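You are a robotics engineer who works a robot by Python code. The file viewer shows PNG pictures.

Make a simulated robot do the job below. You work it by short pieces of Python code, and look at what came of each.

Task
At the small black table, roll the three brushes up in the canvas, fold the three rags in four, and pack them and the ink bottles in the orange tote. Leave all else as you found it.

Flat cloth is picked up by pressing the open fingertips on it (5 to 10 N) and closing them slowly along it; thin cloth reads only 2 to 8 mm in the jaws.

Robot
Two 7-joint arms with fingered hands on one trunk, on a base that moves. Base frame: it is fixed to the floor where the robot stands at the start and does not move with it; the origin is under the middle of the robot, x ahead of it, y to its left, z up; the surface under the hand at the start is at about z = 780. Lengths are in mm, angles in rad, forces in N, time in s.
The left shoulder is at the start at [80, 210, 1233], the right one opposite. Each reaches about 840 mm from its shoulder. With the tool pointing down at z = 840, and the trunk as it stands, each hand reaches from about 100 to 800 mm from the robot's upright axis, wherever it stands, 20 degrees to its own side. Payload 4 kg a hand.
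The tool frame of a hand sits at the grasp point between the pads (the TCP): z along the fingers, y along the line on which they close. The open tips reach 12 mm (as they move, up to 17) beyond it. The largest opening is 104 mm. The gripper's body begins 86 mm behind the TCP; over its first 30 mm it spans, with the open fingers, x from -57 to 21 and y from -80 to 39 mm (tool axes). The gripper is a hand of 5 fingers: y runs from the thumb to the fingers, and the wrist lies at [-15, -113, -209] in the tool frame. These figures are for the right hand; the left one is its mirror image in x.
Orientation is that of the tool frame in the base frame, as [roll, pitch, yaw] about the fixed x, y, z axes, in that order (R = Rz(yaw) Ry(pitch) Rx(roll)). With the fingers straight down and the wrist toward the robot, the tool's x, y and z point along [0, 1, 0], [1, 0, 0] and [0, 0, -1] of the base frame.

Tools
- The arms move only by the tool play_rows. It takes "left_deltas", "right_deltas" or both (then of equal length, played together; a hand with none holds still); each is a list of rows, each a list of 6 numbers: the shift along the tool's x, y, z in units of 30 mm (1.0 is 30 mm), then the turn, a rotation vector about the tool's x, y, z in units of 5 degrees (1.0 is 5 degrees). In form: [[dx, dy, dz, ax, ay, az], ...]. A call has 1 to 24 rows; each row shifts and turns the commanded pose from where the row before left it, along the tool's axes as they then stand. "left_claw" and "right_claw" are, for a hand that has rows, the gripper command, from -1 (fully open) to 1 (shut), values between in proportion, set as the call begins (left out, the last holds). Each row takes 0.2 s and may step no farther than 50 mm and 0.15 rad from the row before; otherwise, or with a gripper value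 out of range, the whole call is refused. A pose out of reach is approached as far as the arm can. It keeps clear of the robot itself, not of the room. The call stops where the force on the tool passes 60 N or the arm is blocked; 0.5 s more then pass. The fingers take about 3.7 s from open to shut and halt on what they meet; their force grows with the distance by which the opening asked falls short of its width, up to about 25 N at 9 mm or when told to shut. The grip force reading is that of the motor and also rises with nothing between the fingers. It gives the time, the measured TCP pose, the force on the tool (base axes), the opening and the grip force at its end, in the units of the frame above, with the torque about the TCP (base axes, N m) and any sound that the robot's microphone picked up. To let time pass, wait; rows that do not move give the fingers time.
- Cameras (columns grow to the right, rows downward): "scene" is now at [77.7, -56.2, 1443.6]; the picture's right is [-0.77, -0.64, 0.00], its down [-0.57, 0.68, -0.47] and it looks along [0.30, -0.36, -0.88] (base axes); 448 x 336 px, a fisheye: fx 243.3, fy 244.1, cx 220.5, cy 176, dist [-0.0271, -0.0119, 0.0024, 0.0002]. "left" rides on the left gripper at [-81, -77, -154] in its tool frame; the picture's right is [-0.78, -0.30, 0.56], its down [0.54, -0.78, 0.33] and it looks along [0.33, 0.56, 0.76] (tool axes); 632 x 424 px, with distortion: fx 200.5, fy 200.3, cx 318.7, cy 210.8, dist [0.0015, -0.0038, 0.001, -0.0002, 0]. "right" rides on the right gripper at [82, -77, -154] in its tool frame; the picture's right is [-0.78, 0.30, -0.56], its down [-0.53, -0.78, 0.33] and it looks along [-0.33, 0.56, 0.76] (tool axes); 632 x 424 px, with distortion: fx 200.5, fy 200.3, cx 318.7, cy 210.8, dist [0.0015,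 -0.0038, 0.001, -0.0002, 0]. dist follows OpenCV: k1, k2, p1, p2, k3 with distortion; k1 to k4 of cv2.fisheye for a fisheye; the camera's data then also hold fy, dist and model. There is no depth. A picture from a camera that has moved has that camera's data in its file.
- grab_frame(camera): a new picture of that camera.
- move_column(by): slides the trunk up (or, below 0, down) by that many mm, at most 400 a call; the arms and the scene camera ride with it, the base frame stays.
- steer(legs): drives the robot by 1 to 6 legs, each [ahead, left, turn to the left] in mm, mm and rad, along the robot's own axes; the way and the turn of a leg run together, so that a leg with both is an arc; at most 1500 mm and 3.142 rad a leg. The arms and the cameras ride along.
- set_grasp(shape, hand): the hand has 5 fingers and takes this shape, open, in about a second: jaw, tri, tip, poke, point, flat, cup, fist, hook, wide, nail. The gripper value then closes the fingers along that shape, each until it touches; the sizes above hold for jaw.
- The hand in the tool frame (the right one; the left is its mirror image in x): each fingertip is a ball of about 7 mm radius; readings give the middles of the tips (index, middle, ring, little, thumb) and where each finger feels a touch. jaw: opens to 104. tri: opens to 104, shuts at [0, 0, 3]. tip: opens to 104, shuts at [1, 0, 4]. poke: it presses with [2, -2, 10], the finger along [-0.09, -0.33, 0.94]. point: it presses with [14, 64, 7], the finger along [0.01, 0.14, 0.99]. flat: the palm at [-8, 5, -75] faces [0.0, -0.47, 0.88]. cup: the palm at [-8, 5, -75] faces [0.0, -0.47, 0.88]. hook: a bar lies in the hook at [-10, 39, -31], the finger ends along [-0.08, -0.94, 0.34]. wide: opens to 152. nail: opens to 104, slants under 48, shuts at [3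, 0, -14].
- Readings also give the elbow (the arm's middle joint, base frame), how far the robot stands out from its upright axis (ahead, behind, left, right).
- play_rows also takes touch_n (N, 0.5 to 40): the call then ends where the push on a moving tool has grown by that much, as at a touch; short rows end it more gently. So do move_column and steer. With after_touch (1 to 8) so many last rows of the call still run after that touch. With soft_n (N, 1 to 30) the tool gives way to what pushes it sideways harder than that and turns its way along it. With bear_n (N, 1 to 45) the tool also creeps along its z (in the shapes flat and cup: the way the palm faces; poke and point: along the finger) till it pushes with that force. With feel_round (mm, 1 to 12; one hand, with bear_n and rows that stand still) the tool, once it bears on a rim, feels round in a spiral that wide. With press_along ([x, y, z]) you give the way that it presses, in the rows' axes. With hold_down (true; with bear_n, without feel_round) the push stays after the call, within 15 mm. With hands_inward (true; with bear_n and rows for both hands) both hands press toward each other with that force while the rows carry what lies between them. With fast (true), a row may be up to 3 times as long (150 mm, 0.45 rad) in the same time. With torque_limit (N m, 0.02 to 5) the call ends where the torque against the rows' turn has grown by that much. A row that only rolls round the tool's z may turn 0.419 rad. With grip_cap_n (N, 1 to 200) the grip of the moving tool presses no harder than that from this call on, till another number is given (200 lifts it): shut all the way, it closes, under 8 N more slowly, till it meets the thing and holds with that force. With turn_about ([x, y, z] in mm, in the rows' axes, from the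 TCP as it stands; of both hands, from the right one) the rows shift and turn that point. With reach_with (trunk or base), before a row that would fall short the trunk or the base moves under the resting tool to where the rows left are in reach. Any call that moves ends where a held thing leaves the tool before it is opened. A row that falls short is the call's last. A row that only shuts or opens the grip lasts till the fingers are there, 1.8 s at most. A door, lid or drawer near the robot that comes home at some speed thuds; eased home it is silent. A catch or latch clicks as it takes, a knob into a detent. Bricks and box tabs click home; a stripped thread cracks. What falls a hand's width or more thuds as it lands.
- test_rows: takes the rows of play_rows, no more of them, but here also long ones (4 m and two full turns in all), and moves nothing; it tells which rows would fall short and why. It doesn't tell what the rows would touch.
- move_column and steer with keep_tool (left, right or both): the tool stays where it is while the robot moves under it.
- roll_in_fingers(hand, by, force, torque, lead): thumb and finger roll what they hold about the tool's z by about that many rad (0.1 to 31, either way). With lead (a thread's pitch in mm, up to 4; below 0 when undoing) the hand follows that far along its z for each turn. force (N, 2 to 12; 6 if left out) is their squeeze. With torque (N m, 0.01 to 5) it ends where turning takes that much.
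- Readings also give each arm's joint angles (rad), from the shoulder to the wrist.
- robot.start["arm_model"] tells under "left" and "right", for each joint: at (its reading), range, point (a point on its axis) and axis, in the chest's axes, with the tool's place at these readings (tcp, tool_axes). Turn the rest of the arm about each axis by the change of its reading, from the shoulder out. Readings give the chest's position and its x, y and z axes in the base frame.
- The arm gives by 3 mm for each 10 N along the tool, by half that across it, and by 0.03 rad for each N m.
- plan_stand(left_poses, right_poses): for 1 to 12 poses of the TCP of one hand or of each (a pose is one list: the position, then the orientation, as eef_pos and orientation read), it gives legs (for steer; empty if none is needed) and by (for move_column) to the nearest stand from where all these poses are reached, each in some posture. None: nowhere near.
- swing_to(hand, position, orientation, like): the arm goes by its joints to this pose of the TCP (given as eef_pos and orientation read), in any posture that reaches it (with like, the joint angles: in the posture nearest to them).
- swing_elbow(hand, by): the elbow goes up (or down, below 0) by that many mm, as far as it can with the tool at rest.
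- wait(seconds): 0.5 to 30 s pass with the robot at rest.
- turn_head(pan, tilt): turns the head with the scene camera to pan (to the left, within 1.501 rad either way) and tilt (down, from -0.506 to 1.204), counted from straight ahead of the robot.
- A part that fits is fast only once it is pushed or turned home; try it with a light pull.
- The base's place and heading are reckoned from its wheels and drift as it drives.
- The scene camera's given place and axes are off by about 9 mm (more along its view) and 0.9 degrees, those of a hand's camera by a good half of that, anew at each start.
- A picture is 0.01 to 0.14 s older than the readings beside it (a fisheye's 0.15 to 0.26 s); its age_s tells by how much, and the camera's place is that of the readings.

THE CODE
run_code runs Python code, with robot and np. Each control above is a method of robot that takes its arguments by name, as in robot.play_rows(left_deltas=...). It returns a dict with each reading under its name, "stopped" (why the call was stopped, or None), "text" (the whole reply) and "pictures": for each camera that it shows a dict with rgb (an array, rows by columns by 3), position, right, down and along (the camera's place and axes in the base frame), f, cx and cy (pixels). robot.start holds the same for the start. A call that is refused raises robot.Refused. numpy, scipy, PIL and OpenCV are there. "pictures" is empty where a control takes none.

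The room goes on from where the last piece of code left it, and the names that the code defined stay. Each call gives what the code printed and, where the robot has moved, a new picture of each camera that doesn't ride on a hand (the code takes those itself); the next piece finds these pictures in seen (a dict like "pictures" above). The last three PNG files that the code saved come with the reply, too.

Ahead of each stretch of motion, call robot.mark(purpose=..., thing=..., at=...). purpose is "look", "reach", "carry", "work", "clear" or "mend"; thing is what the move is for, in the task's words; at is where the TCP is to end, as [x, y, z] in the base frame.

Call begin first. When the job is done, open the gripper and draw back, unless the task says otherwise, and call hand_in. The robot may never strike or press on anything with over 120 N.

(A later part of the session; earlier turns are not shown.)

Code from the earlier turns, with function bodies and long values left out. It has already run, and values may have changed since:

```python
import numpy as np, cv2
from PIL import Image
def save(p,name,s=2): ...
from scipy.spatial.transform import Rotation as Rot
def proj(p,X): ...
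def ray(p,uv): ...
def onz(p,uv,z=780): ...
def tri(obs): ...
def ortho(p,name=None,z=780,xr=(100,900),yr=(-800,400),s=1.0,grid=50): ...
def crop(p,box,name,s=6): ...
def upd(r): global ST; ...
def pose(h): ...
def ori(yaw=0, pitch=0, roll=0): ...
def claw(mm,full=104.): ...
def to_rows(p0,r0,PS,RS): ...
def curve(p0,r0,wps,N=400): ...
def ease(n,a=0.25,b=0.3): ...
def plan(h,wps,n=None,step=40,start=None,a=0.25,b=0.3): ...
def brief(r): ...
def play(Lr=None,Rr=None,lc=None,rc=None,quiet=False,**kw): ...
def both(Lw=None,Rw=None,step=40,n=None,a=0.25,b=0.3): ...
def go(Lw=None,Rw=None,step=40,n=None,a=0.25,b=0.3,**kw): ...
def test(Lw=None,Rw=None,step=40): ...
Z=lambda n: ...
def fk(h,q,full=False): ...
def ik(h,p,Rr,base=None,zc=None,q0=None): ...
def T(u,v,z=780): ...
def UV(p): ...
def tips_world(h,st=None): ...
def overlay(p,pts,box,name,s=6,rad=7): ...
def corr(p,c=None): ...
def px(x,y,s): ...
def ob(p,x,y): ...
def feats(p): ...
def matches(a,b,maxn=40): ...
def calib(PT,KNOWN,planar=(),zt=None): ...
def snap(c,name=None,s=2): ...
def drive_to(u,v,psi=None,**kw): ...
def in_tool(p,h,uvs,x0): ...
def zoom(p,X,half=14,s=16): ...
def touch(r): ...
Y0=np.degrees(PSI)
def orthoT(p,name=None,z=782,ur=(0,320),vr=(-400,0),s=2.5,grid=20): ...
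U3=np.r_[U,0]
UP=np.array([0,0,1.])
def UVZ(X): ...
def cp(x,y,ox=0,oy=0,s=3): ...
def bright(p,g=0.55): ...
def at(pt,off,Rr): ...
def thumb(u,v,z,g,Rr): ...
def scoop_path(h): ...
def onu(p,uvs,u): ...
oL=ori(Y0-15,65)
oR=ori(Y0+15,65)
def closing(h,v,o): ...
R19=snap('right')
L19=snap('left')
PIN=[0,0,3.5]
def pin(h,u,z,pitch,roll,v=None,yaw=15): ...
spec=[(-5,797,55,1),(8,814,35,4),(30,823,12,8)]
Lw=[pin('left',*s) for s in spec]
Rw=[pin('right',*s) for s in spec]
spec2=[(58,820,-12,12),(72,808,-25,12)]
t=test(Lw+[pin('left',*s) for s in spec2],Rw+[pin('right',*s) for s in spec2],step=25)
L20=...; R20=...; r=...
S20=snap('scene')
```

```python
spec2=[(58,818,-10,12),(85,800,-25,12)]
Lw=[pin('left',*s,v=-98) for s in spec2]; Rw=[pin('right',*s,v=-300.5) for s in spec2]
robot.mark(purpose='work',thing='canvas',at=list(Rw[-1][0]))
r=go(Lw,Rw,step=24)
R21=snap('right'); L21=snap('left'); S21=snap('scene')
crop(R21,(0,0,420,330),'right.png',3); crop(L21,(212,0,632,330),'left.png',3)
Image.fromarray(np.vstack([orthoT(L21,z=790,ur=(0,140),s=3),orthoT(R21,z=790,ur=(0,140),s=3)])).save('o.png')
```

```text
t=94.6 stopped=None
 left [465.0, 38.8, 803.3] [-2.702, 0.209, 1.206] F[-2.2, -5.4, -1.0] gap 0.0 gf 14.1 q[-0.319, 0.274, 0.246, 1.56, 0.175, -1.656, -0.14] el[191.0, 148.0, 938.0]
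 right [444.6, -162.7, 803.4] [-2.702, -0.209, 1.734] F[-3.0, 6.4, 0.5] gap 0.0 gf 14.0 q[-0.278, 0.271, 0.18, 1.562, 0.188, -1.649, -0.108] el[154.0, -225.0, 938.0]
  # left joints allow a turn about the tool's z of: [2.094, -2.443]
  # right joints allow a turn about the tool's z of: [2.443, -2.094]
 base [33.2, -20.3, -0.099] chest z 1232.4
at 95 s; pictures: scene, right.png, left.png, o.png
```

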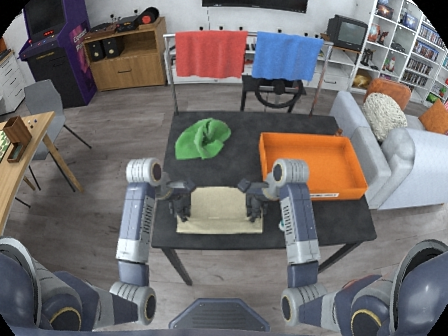

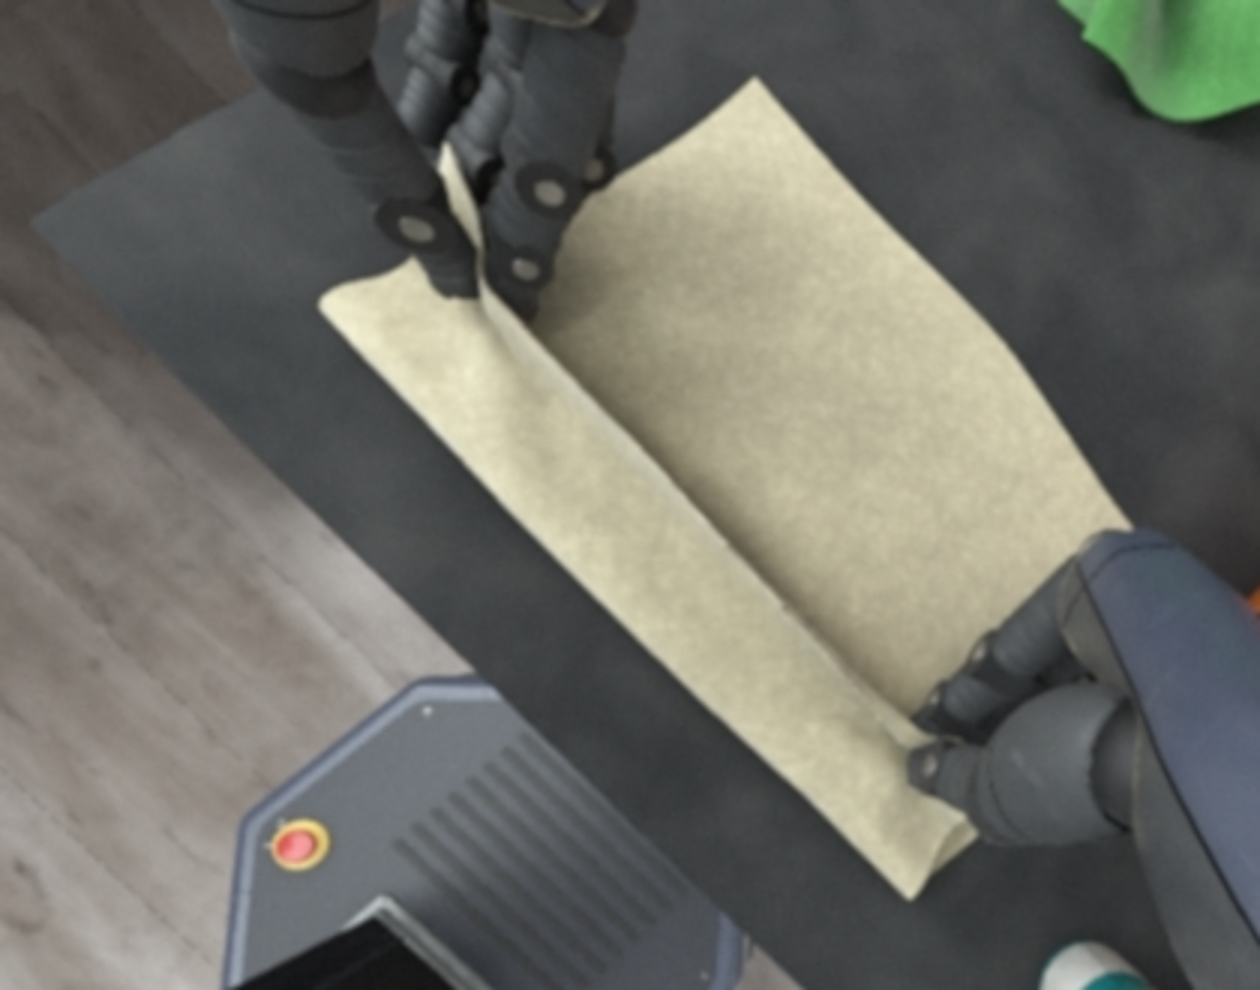

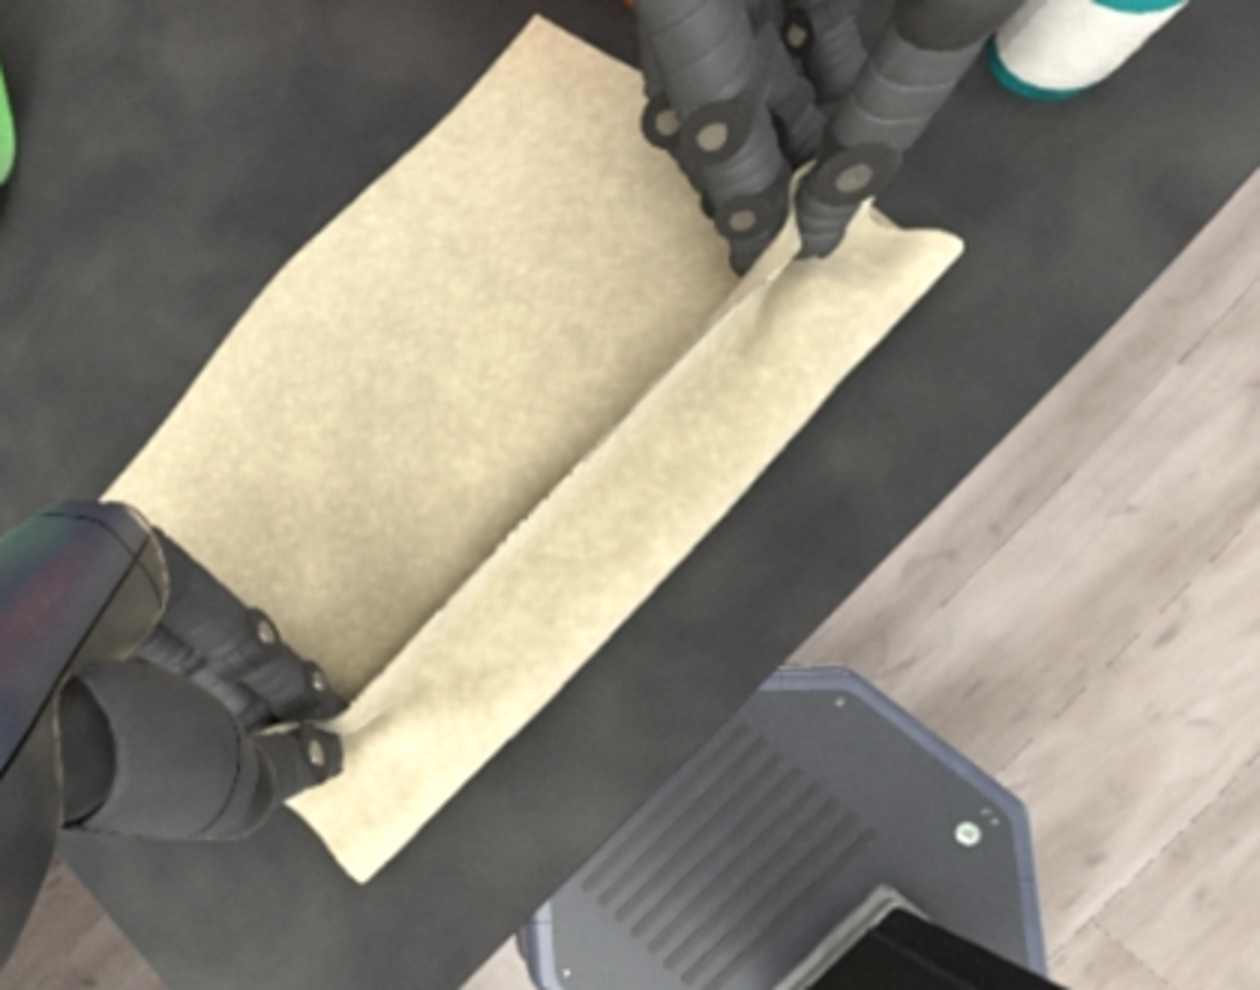

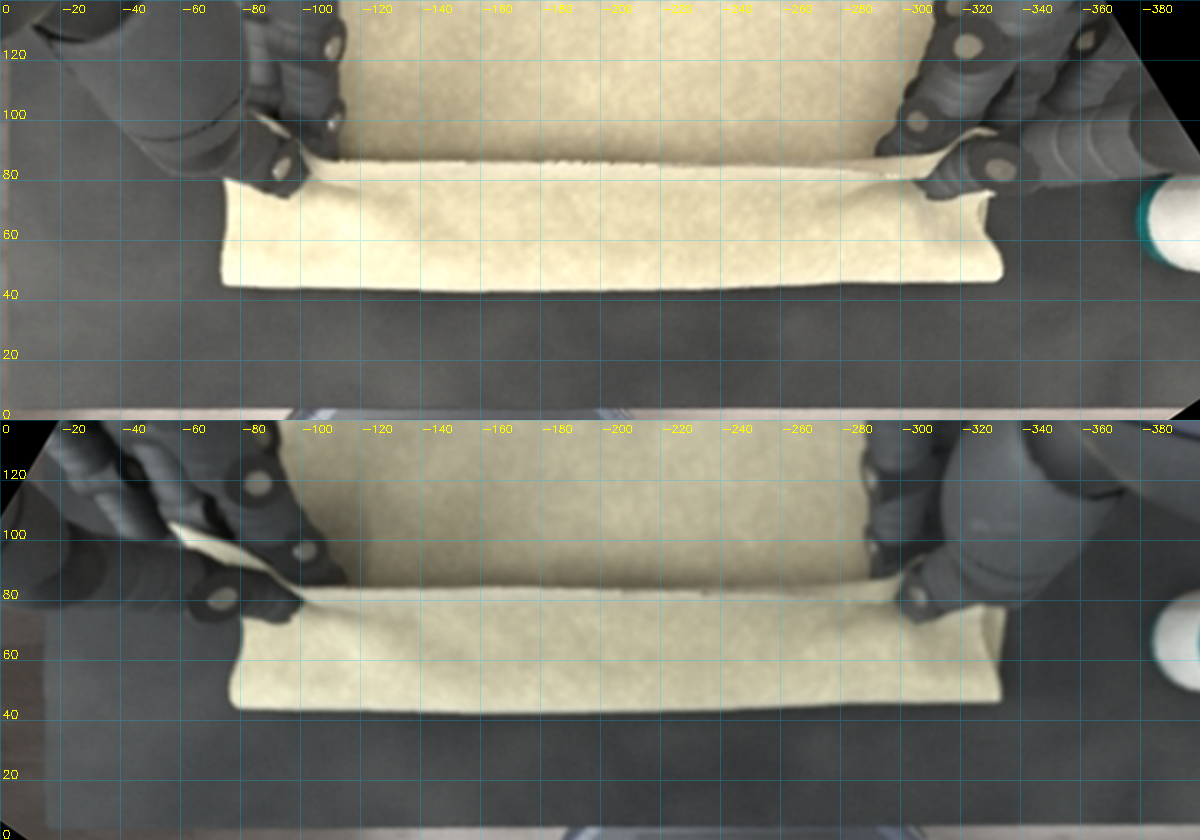

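```python
Lw=[pin('left',109,798,-28,10,v=-101)]; Rw=[pin('right',109,798,-28,10,v=-297.5)]
r=go(Lw,Rw,n=4,quiet=True); print(r['left_wrist_force'],r['right_wrist_force'],touch(r))
robot.mark(purpose='clear',thing='canvas',at=list(T(125,-297,840)))
pl,rl=pose('left'); pr,rr=pose('right')
def rel(p,r_): return to_rows(p,r_,[p+2*U3+1*UP,p+5*U3+2*UP,p+9*U3+6*UP,p+13*U3+14*UP,p+17*U3+28*UP,p+19*U3+42*UP],[r_]*6)
r=play(rel(pl,rl),rel(pr,rr),lc=claw(40),rc=claw(40))
R22=snap('right'); L22=snap('left'); S22=snap('scene')
crop(R22,(0,0,420,330),'right.png',3); crop(L22,(212,0,632,330),'left.png',3)
Image.fromarray(np.vstack([orthoT(L22,z=788,ur=(20,160),s=3),orthoT(R22,z=788,ur=(20,160),s=3)])).save('o.png')
```

```text
[-2.6, -2.5, -1.1] [-0.7, 3.7, -2.1] []
t=98.2 stopped=None
 left [508.3, 33.6, 843.6] [-2.658, 0.169, 1.212] F[1.0, 0.8, -0.5] gap 39.6 gf 0.0 q[-0.288, 0.489, 0.218, 1.431, 0.093, -1.775, -0.134] el[249.0, 128.0, 958.0]
 right [488.1, -165.7, 843.4] [-2.654, -0.17, 1.733] F[-1.0, 0.6, -2.0] gap 39.5 gf 0.1 q[-0.257, 0.489, 0.155, 1.426, 0.119, -1.773, -0.101] el[216.0, -217.0, 958.0]
  # left joints allow a turn about the tool's z of: [1.745, -2.094]
  # right joints allow a turn about the tool's z of: [2.094, -1.745]
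 base [33.2, -20.3, -0.099] chest z 1232.4
at 98 s; pictures: scene, right.png, left.png, o.png
```

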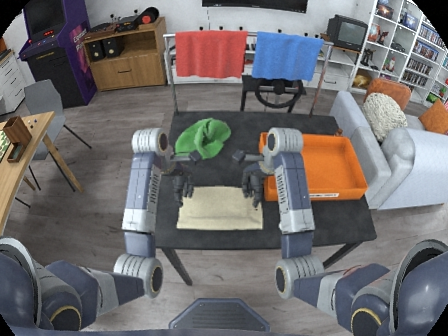

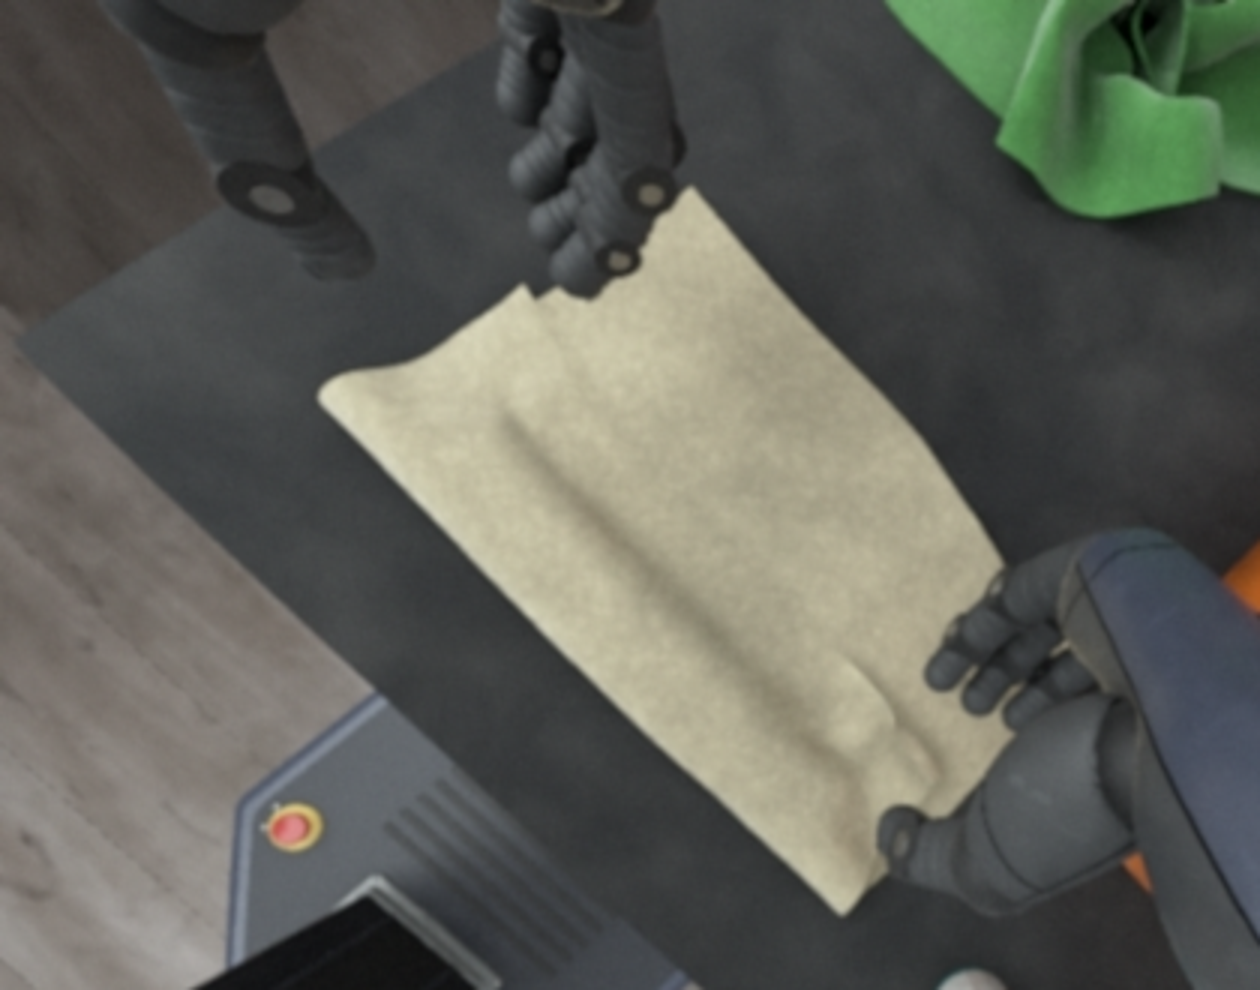

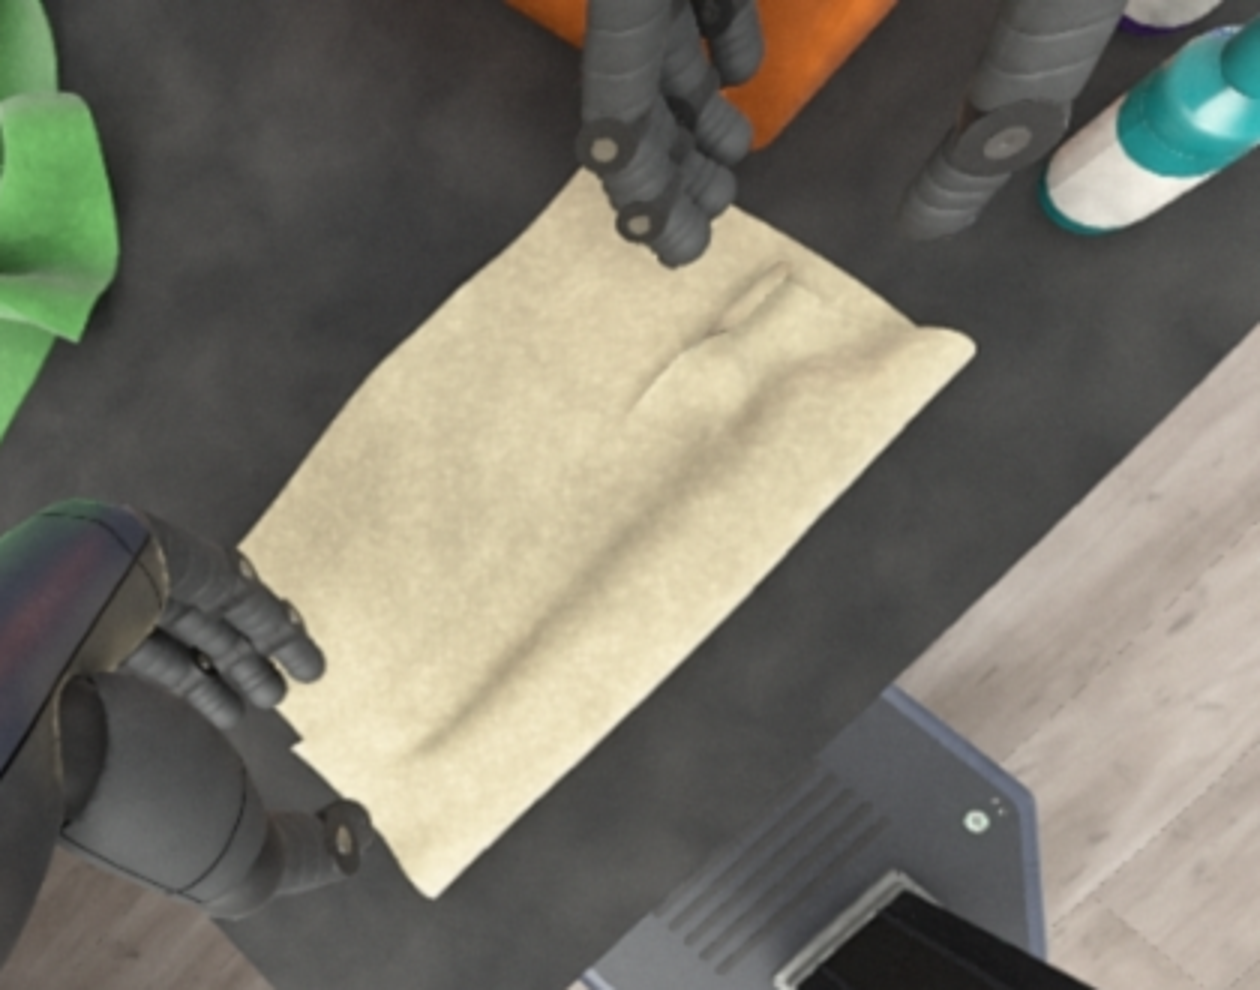

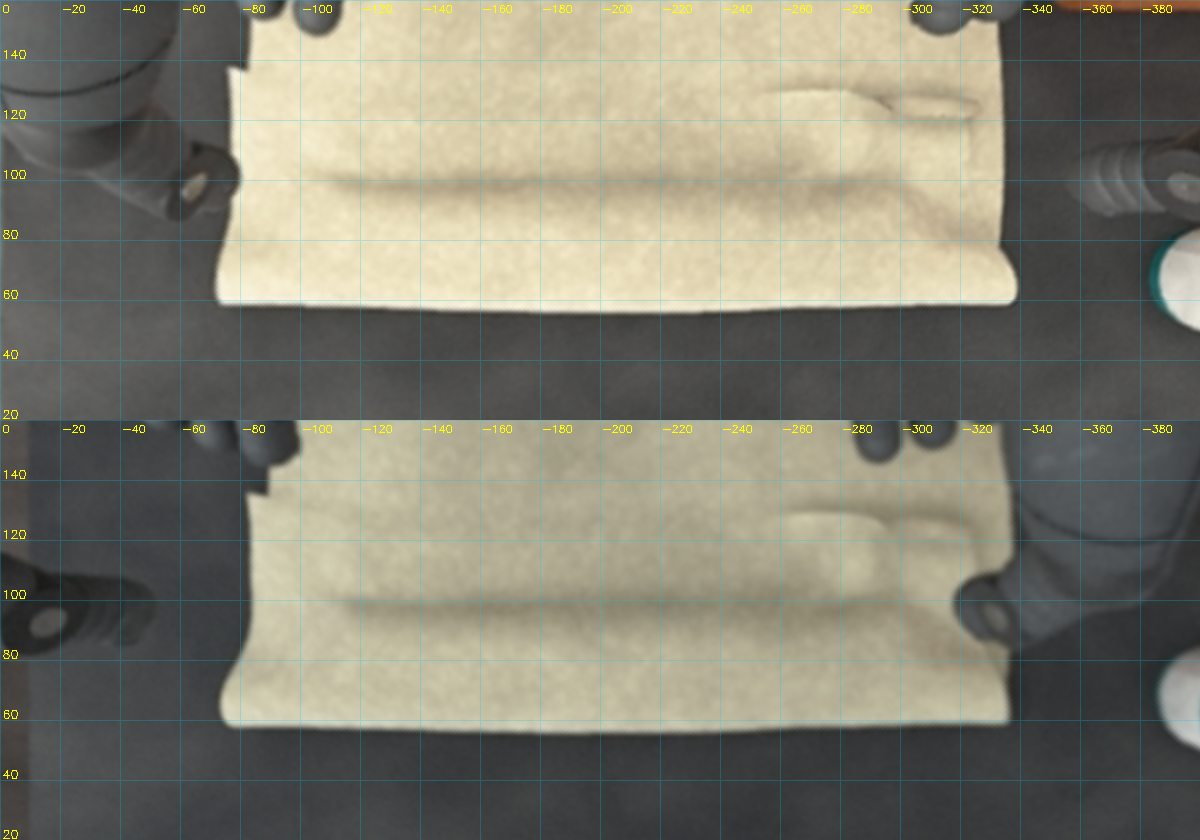

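```python
def camview(h,pos,Rr):
    src=L22 if h=='left' else R22; st=src['st']; Ro=Rot.from_euler('xyz',st[h+'_orientation']); D=Rr*Ro.inv()
    q=dict(src); q['position']=np.array(pos)+D.apply(src['position']-st[h+'_eef_pos'])
    for k in ('right','down','along'): q[k]=D.apply(src[k])
    return q
Lp=(T(235,-15,850),ori(Y0-65,50))
q=camview('left',*Lp); print(UVZ(q['position']),proj(q,[T(60,-75,790),T(130,-75,830),T(170,-75,790),T(260,-75,790),T(130,-200,830)]))
Lw=[(T(160,-60,865),ori(Y0-30,0,-5)),Lp]
Rw=[(T(100,-245,850),ori(Y0+8,-14,5)),(T(74,-199,822),ori(Y0,-1)),(T(73.5,-199,793.5),ori(Y0,-1))]
t=test(Lw,Rw); print(ik('left',*Lp))
```

```text
[ 92.8 100.7 888. ] [[622.0434704  187.91945533]
 [452.55795507 187.38632166]
 [429.82916008 242.28999944]
 [357.76583419 262.35148359]
 [457.38039511 150.12033523]]
every row is in reach
left fingertips at the last pose, as now bent (base frame): [[622.0, 85.0, 868.0], [638.0, 90.0, 868.0], [654.0, 97.0, 870.0], [665.0, 110.0, 880.0], [616.0, 121.0, 826.0]]
right fingertips at the last pose, as now bent (base frame): [[469.0, -57.0, 789.0], [468.0, -74.0, 789.0], [467.0, -90.0, 793.0], [468.0, -105.0, 805.0], [414.0, -57.0, 791.0]]
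(0.0, array([ 0.32,  0.63,  0.31,  0.62,  1.3 , -1.63, -1.91]), array([295., 211., 978.]))
at 98 s; pictures: scene
```

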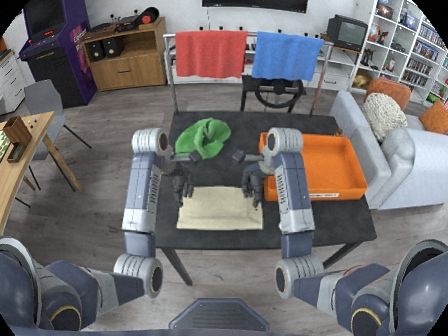

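```python
robot.mark(purpose='reach',thing='canvas with the brushes',at=list(Rw[-1][0]))
r=go(Lw,Rw,rc=claw(45),step=42)
print([UVZ(x) for x in tips_world('right')])
R23=snap('right'); L23=snap('left')
crop(R23,(100,100,420,340),'right.png',4); crop(L23,(312,60,632,300),'left.png',4)
```

```text
t=101.5 stopped=None
 left [621.2, 106.3, 848.9] [2.271, 0.002, 0.331] F[-2.3, 0.7, -1.0] gap 39.8 gf 0.0 q[0.276, 0.648, 0.468, 0.616, 1.183, -1.67, -1.925] el[301.0, 199.0, 982.0]
 right [441.8, -59.1, 793.3] [-3.124, 0.0, 1.47] F[-1.1, 0.1, 1.6] gap 43.6 gf 0.1 q[-0.653, 0.073, -0.096, 1.679, -0.426, -1.288, 0.777] el[97.0, -240.0, 932.0]
  # left joints allow a turn about the tool's z of: [0.524, -4.538]
  # right joints allow a turn about the tool's z of: [2.618, -4.014]
 base [33.2, -20.3, -0.099] chest z 1232.4
[array([ 102. , -191.8,  789.5]), array([ 103.3, -209.2,  788.1]), array([ 103. , -224.6,  792.5]), array([ 105.8, -240.2,  805. ]), array([  43.1, -197.2,  790.5])]
at 101 s; pictures: scene, right.png, left.png
```

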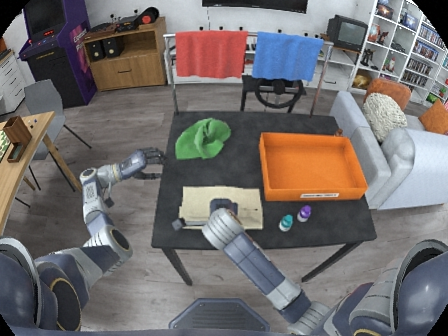

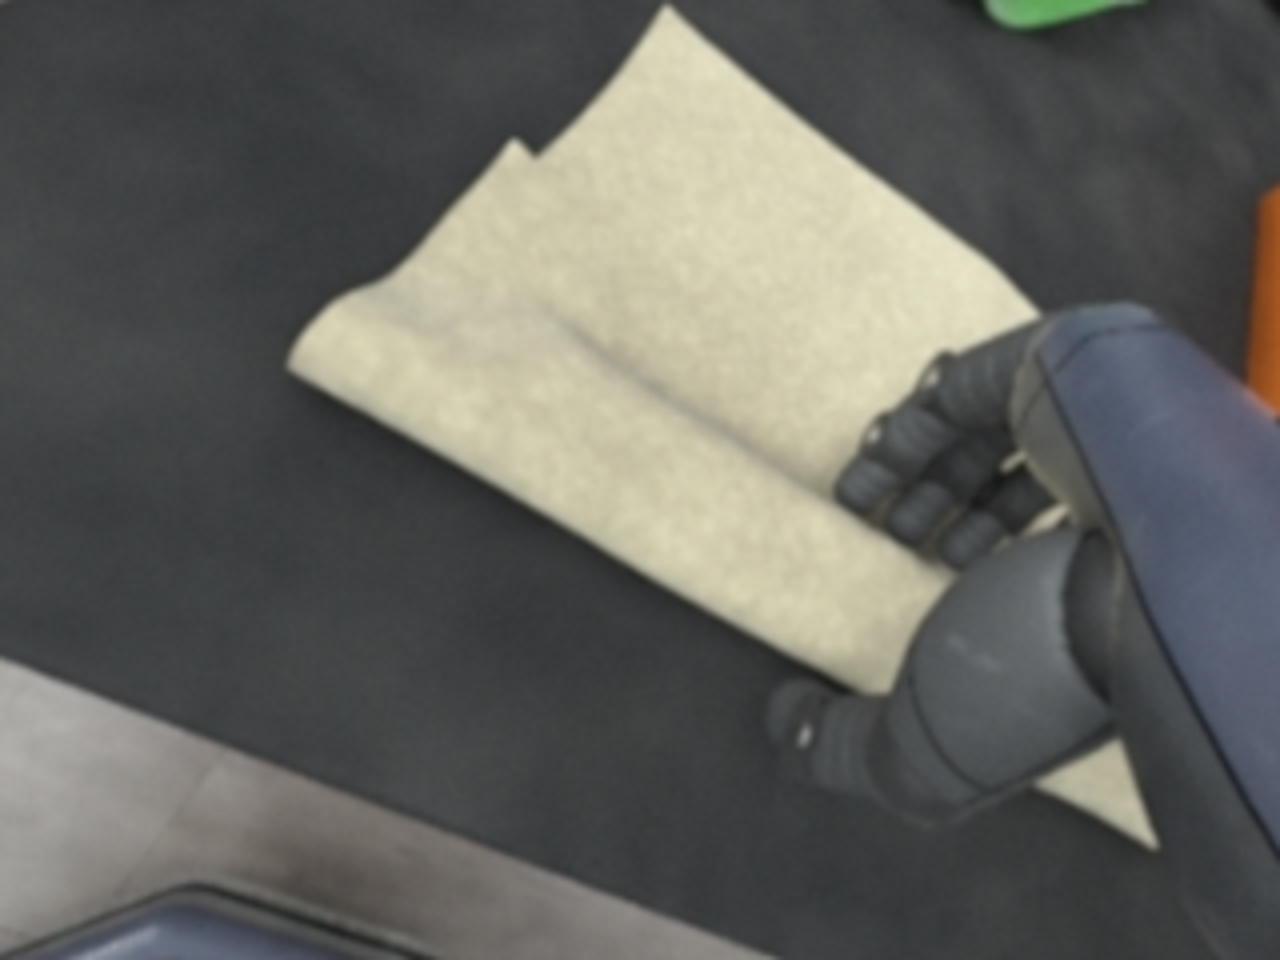

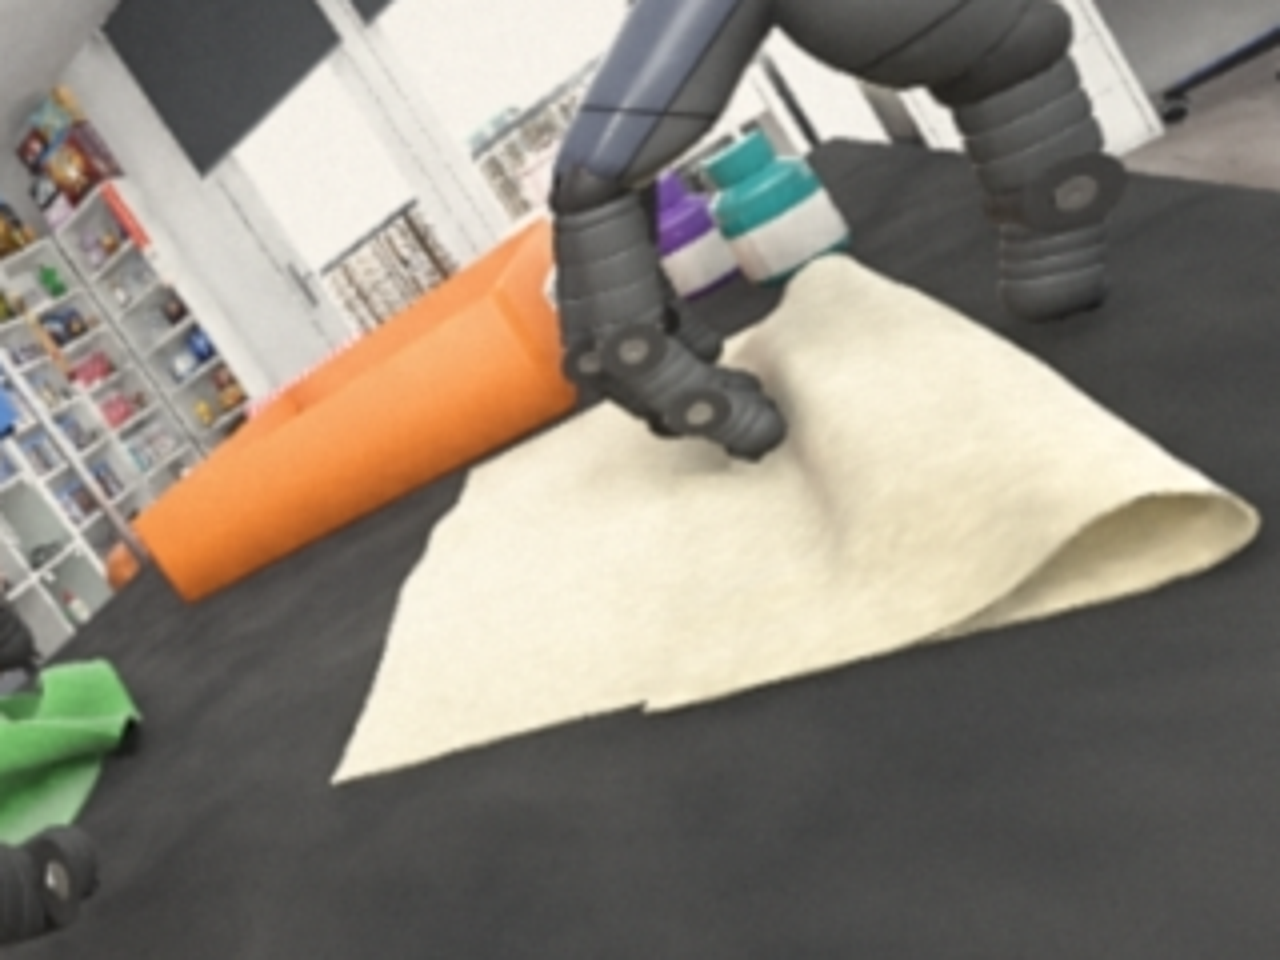

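```python
def view(p,X,name=None,width=300,W=1100,H=700,up=None):
    o=p['position']; a=np.array(X,float)-o; d=np.linalg.norm(a); a/=d
    rt=np.cross(a,up if up is not None else [0,0,1.]); rt/=np.linalg.norm(rt); dn=np.cross(a,rt)
    xs=(np.arange(W)-W/2)*width/W; ys=(np.arange(H)-H/2)*width/W; XX,YY=np.meshgrid(xs,ys)
    Pt=np.array(X,float)+XX.reshape(-1,1)*rt+YY.reshape(-1,1)*dn
    uv=proj(p,Pt).astype(np.float32)
    im=cv2.remap(p['rgb'],uv[:,0].reshape(H,W),uv[:,1].reshape(H,W),cv2.INTER_CUBIC)
    if name: Image.fromarray(im).save(name)
    q=dict(rgb=im,position=o,right=rt,down=dn,along=a,f=d*W/width,fy=d*W/width,cx=W/2,cy=H/2,dist=np.zeros(5),model='radial')
    return q
p0,r0=pose('right')
r=play(Rr=to_rows(p0,r0,[p0+1.5*U3-0.5*UP,p0+3*U3-0.7*UP]+[p0+4*U3-0.7*UP]*5,[r0]*7),rc=1,grip_cap_n=8)
print([UVZ(x) for x in tips_world('right')])
R24=snap('right'); L24=snap('left')
crop(R24,(100,100,420,340),'right.png',4); q=view(L24,T(110,-130,795),'left.png',260)
```

```text
t=103.2 stopped=None
 left [621.2, 106.3, 848.6] [2.274, 0.003, 0.331] F[-1.9, 0.8, -1.1] gap 39.8 gf 0.1 q[0.274, 0.646, 0.466, 0.618, 1.182, -1.669, -1.923] el[301.0, 199.0, 982.0]
 right [447.3, -59.9, 795.2] [-3.129, -0.002, 1.47] F[-0.2, -0.2, 4.0] gap 27.0 gf 4.3 q[-0.648, 0.084, -0.091, 1.672, -0.422, -1.283, 0.766] el[100.0, -238.0, 932.0]
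  # left_mean force: [-2.27, 0.86, -0.92]
  # right_mean force: [-0.52, 0.14, 4.42]
  # right_touch: [[6.2, 16.9, 6.0], -, [-27.1, 10.5, 4.8], -, -]
  # right joints allow a turn about the tool's z of: [2.618, -3.84]
 base [33.2, -20.3, -0.099] chest z 1232.4
[array([  99.6, -192.7,  790.5]), array([  99.7, -208.3,  789.8]), array([  94.3, -226.4,  793.8]), array([  95. , -241.1,  807.4]), array([  54.3, -196.4,  793.3])]
at 104 s; pictures: scene, right.png, left.png
```

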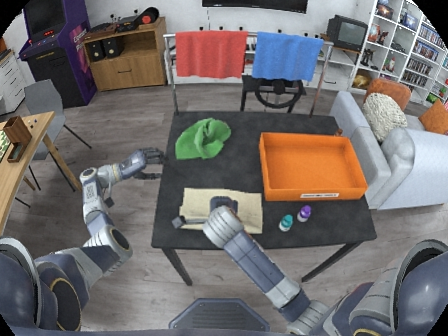

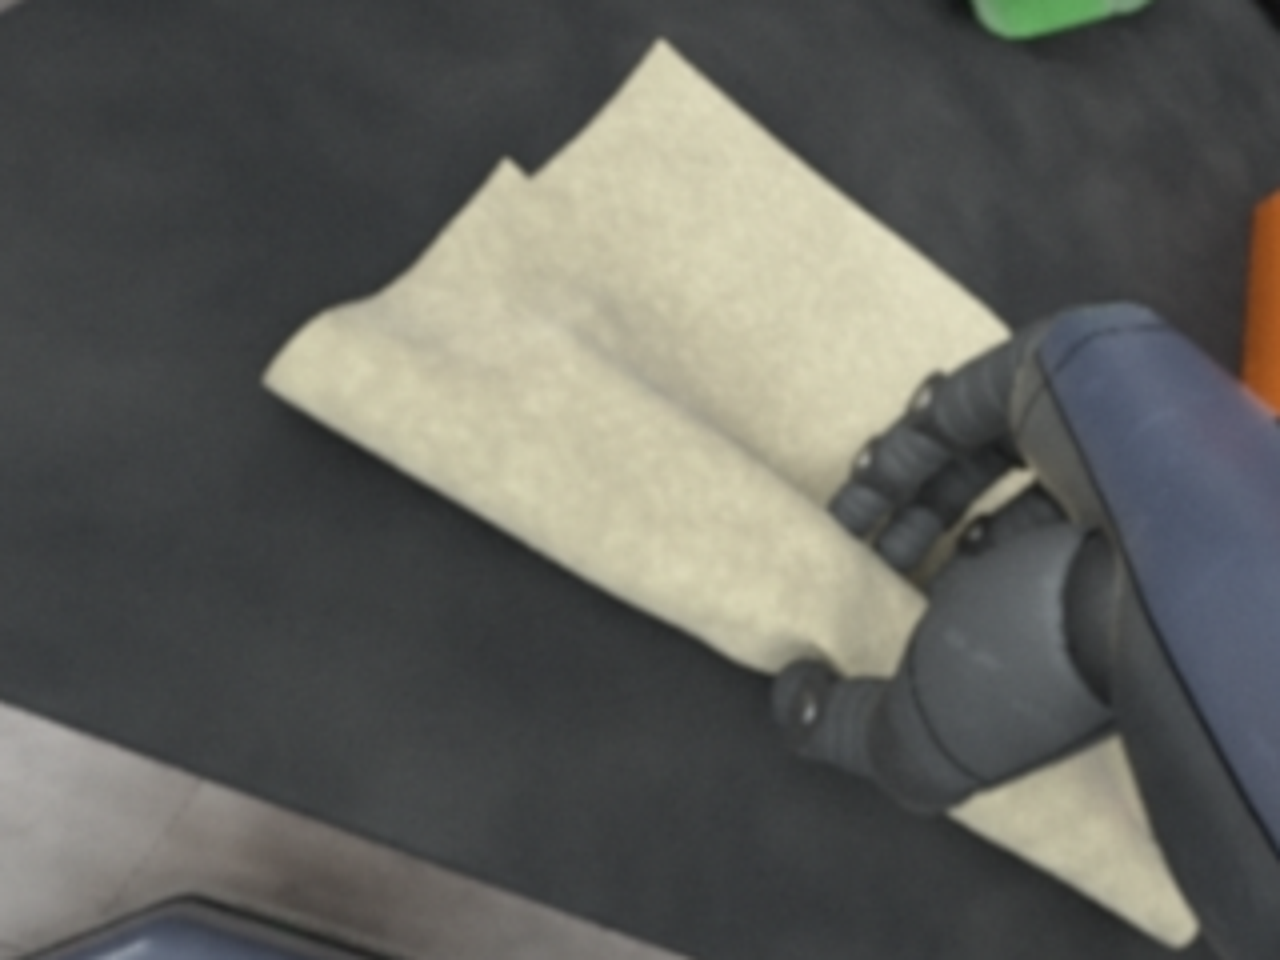

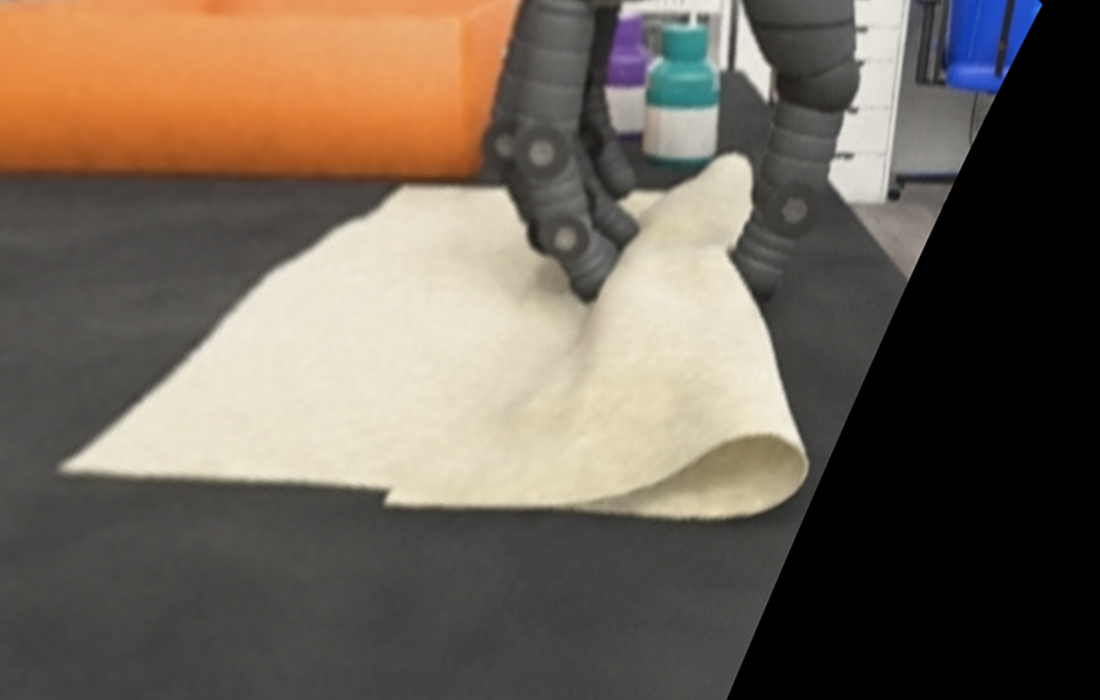

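```python
robot.mark(purpose='work',thing='canvas with the brushes',at=list(T(105,-198,843)))
r=play(Rr=[[0,0,0,-0.35,0,0]]*2+Z(4),bear_n=10)
print([UVZ(x) for x in tips_world('right')])
L25=snap('left'); q=view(L25,T(110,-130,795),'left.png',260)
```

```text
t=105.1 stopped=None
 left [621.2, 106.3, 848.7] [2.274, 0.003, 0.331] F[-2.4, 1.3, -0.9] gap 39.8 gf 0.1 q[0.274, 0.648, 0.466, 0.616, 1.182, -1.669, -1.923] el[301.0, 199.0, 982.0]
 right [447.8, -59.5, 793.5] [3.093, -0.002, 1.466] F[0.1, -0.4, 9.1] gap 26.5 gf 8.0 q[-0.66, 0.049, -0.106, 1.676, -0.489, -1.225, 0.822] el[91.0, -244.0, 932.0]
  # left_mean force: [-2.08, 0.93, -0.94]
  # right_mean force: [0.23, -0.06, 9.68]
  # right_touch: [[6.5, 17.6, 6.5], [-9.3, 13.3, 6.6], [-27.5, 10.7, 4.8], -, [2.2, -22.0, 7.7]]
  # right joints allow a turn about the tool's z of: [2.618, -4.014]
 base [33.2, -20.3, -0.099] chest z 1232.4
[array([ 100.3, -192.3,  790.1]), array([  99.7, -208.5,  791. ]), array([  95. , -225.7,  794.1]), array([  94.5, -240.7,  806.7]), array([  54.9, -195.8,  790.1])]
at 106 s; pictures: scene, left.png
```

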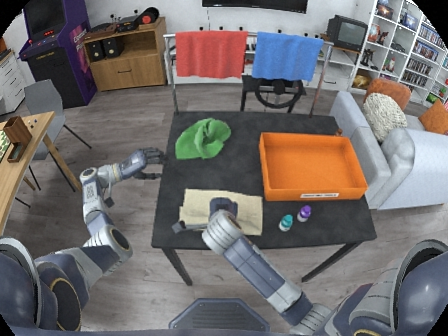

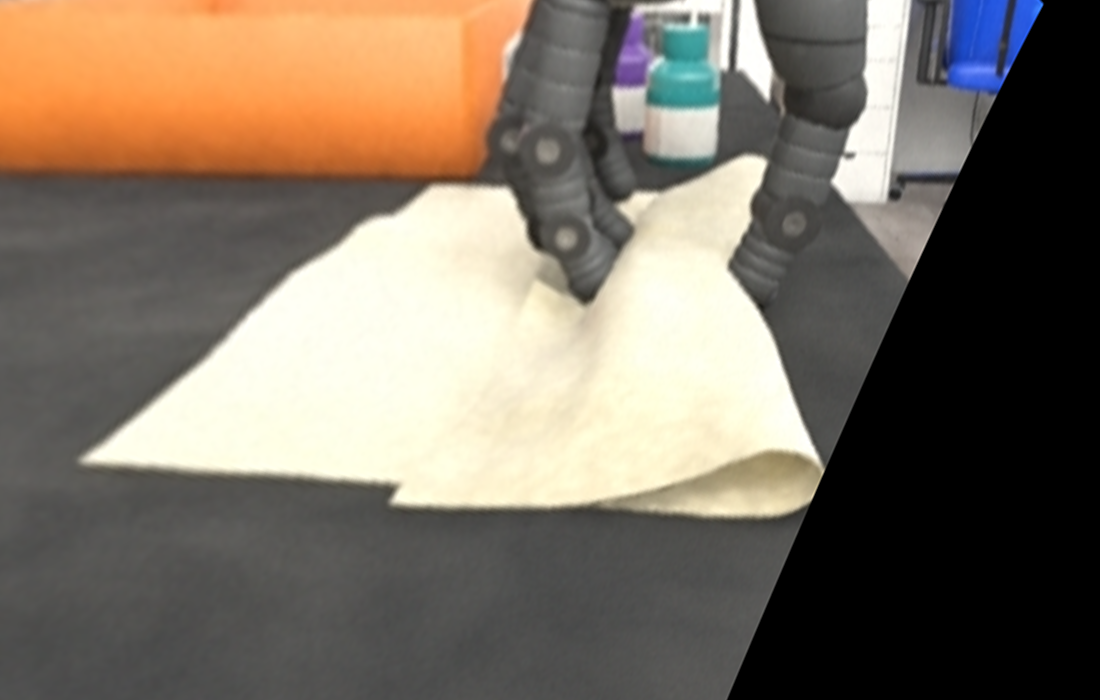

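```python
r=go(Rw=[(T(80,-198,806),ori(Y0,1)),(T(94,-198,828),ori(Y0,-8)),(T(110,-198,840),ori(Y0,-18))],step=14)
L26=snap('left'); R26=snap('right'); q=view(L26,T(110,-130,805),'left.png',260); crop(R26,(60,40,420,340),'right.png',3)
```

```text
t=108.2 stopped=None
 left [621.3, 106.5, 848.6] [2.274, 0.003, 0.333] F[-2.2, 1.3, -0.8] gap 39.8 gf 0.0 q[0.274, 0.644, 0.468, 0.623, 1.183, -1.67, -1.922] el[301.0, 198.0, 982.0]
 right [477.0, -63.3, 834.9] [-2.824, 0.0, 1.475] F[-2.0, 1.5, -1.0] gap 11.8 gf 7.3 q[-0.553, 0.403, -0.002, 1.517, -0.171, -1.634, 0.517] el[184.0, -196.0, 949.0]
  # right_touch: [[6.6, 7.8, 3.7], -, -, -, [-0.2, -4.7, 1.6]]
  # right joints allow a turn about the tool's z of: [1.92, -2.618]
 base [33.2, -20.3, -0.099] chest z 1232.4
at 108 s; pictures: scene, left.png, right.png
```

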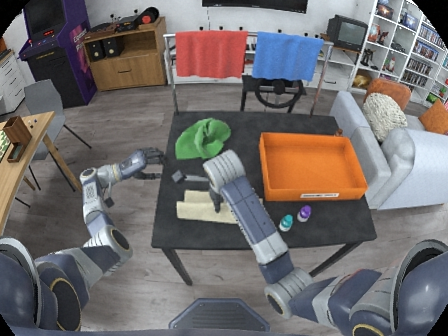

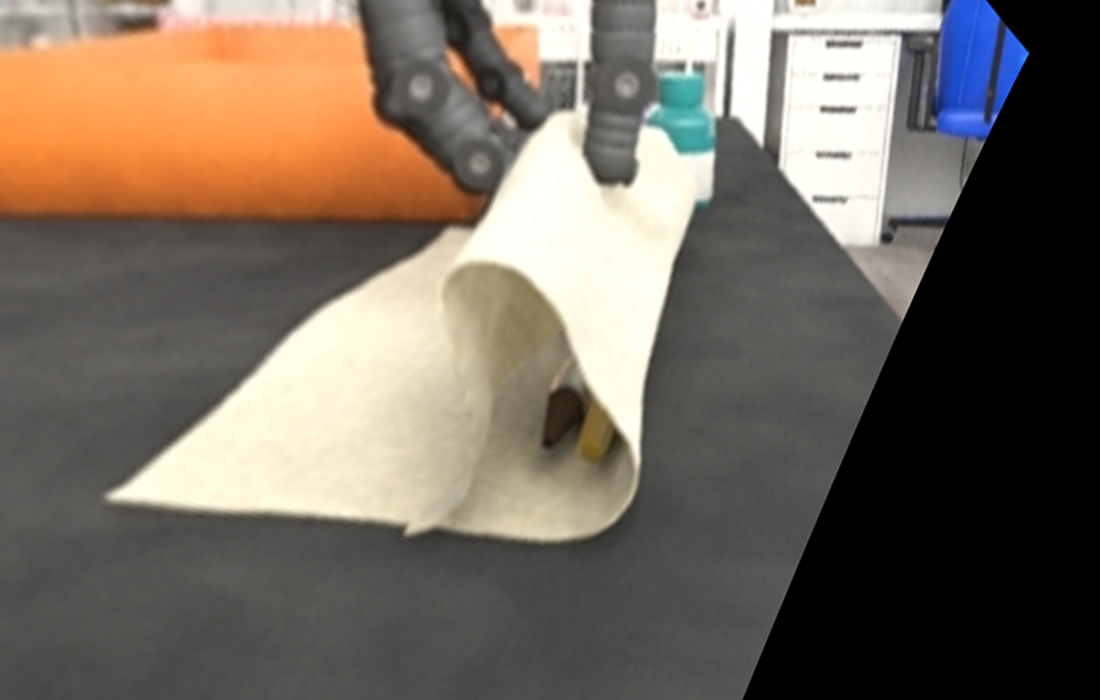

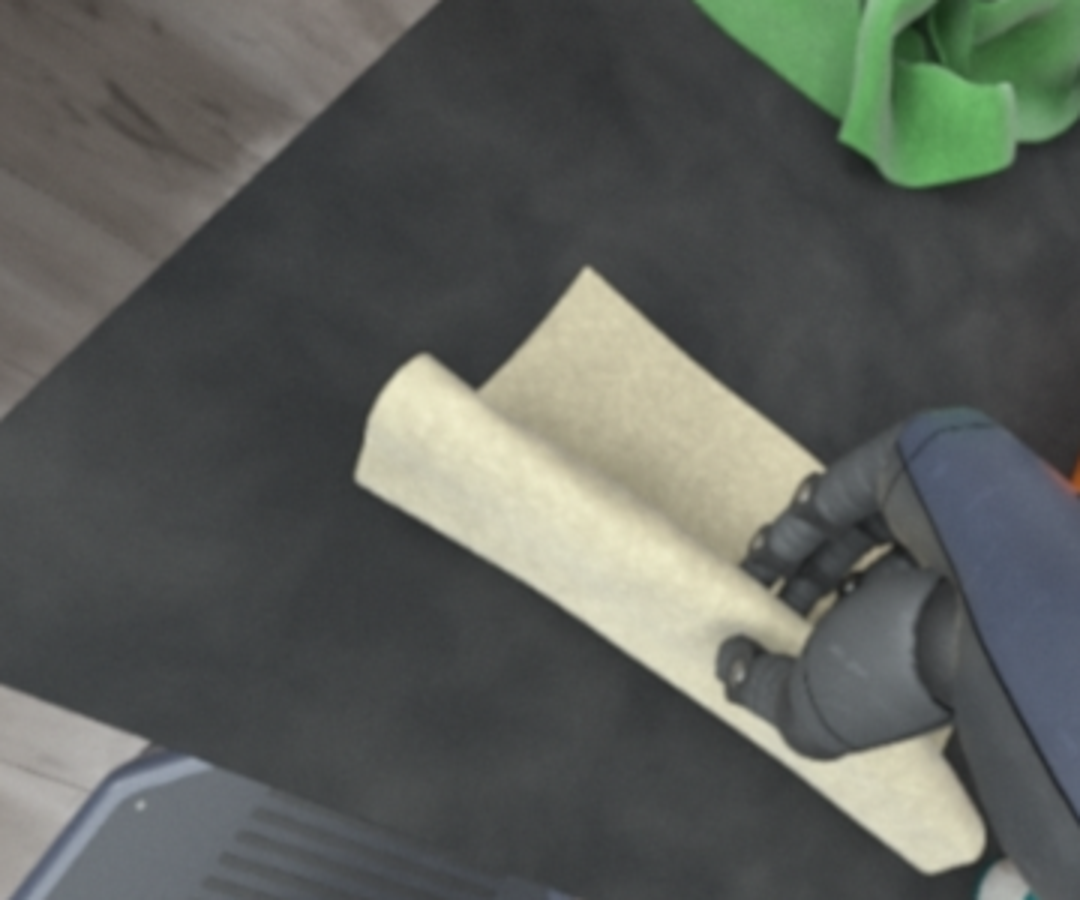

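```python
robot.mark(purpose='work',thing='canvas with the brushes',at=list(T(158,-198,796)))
r=go(Rw=[(T(120,-198,842),ori(Y0,-20)),(T(142,-198,824),ori(Y0,-22))],step=13)
L27=snap('left'); R27=snap('right'); q=view(L27,T(130,-130,805),'left.png',260); crop(R27,(60,40,420,340),'right.png',3)
```

```text
t=109.6 stopped=None
 left [621.4, 106.5, 848.6] [2.274, 0.003, 0.331] F[-2.3, 1.0, -0.8] gap 39.8 gf 0.3 q[0.274, 0.644, 0.468, 0.625, 1.183, -1.67, -1.922] el[301.0, 198.0, 982.0]
 right [509.5, -67.0, 824.3] [-2.759, 0.005, 1.468] F[-0.2, 2.0, -0.7] gap 11.7 gf 7.9 q[-0.511, 0.522, 0.023, 1.319, -0.14, -1.607, 0.473] el[215.0, -186.0, 963.0]
  # right_touch: [[7.1, 6.8, 4.1], -, -, -, [0.0, -4.6, 1.7]]
  # right joints allow a turn about the tool's z of: [1.571, -2.094]
 base [33.2, -20.3, -0.099] chest z 1232.4
at 110 s; pictures: scene, left.png, right.png
```

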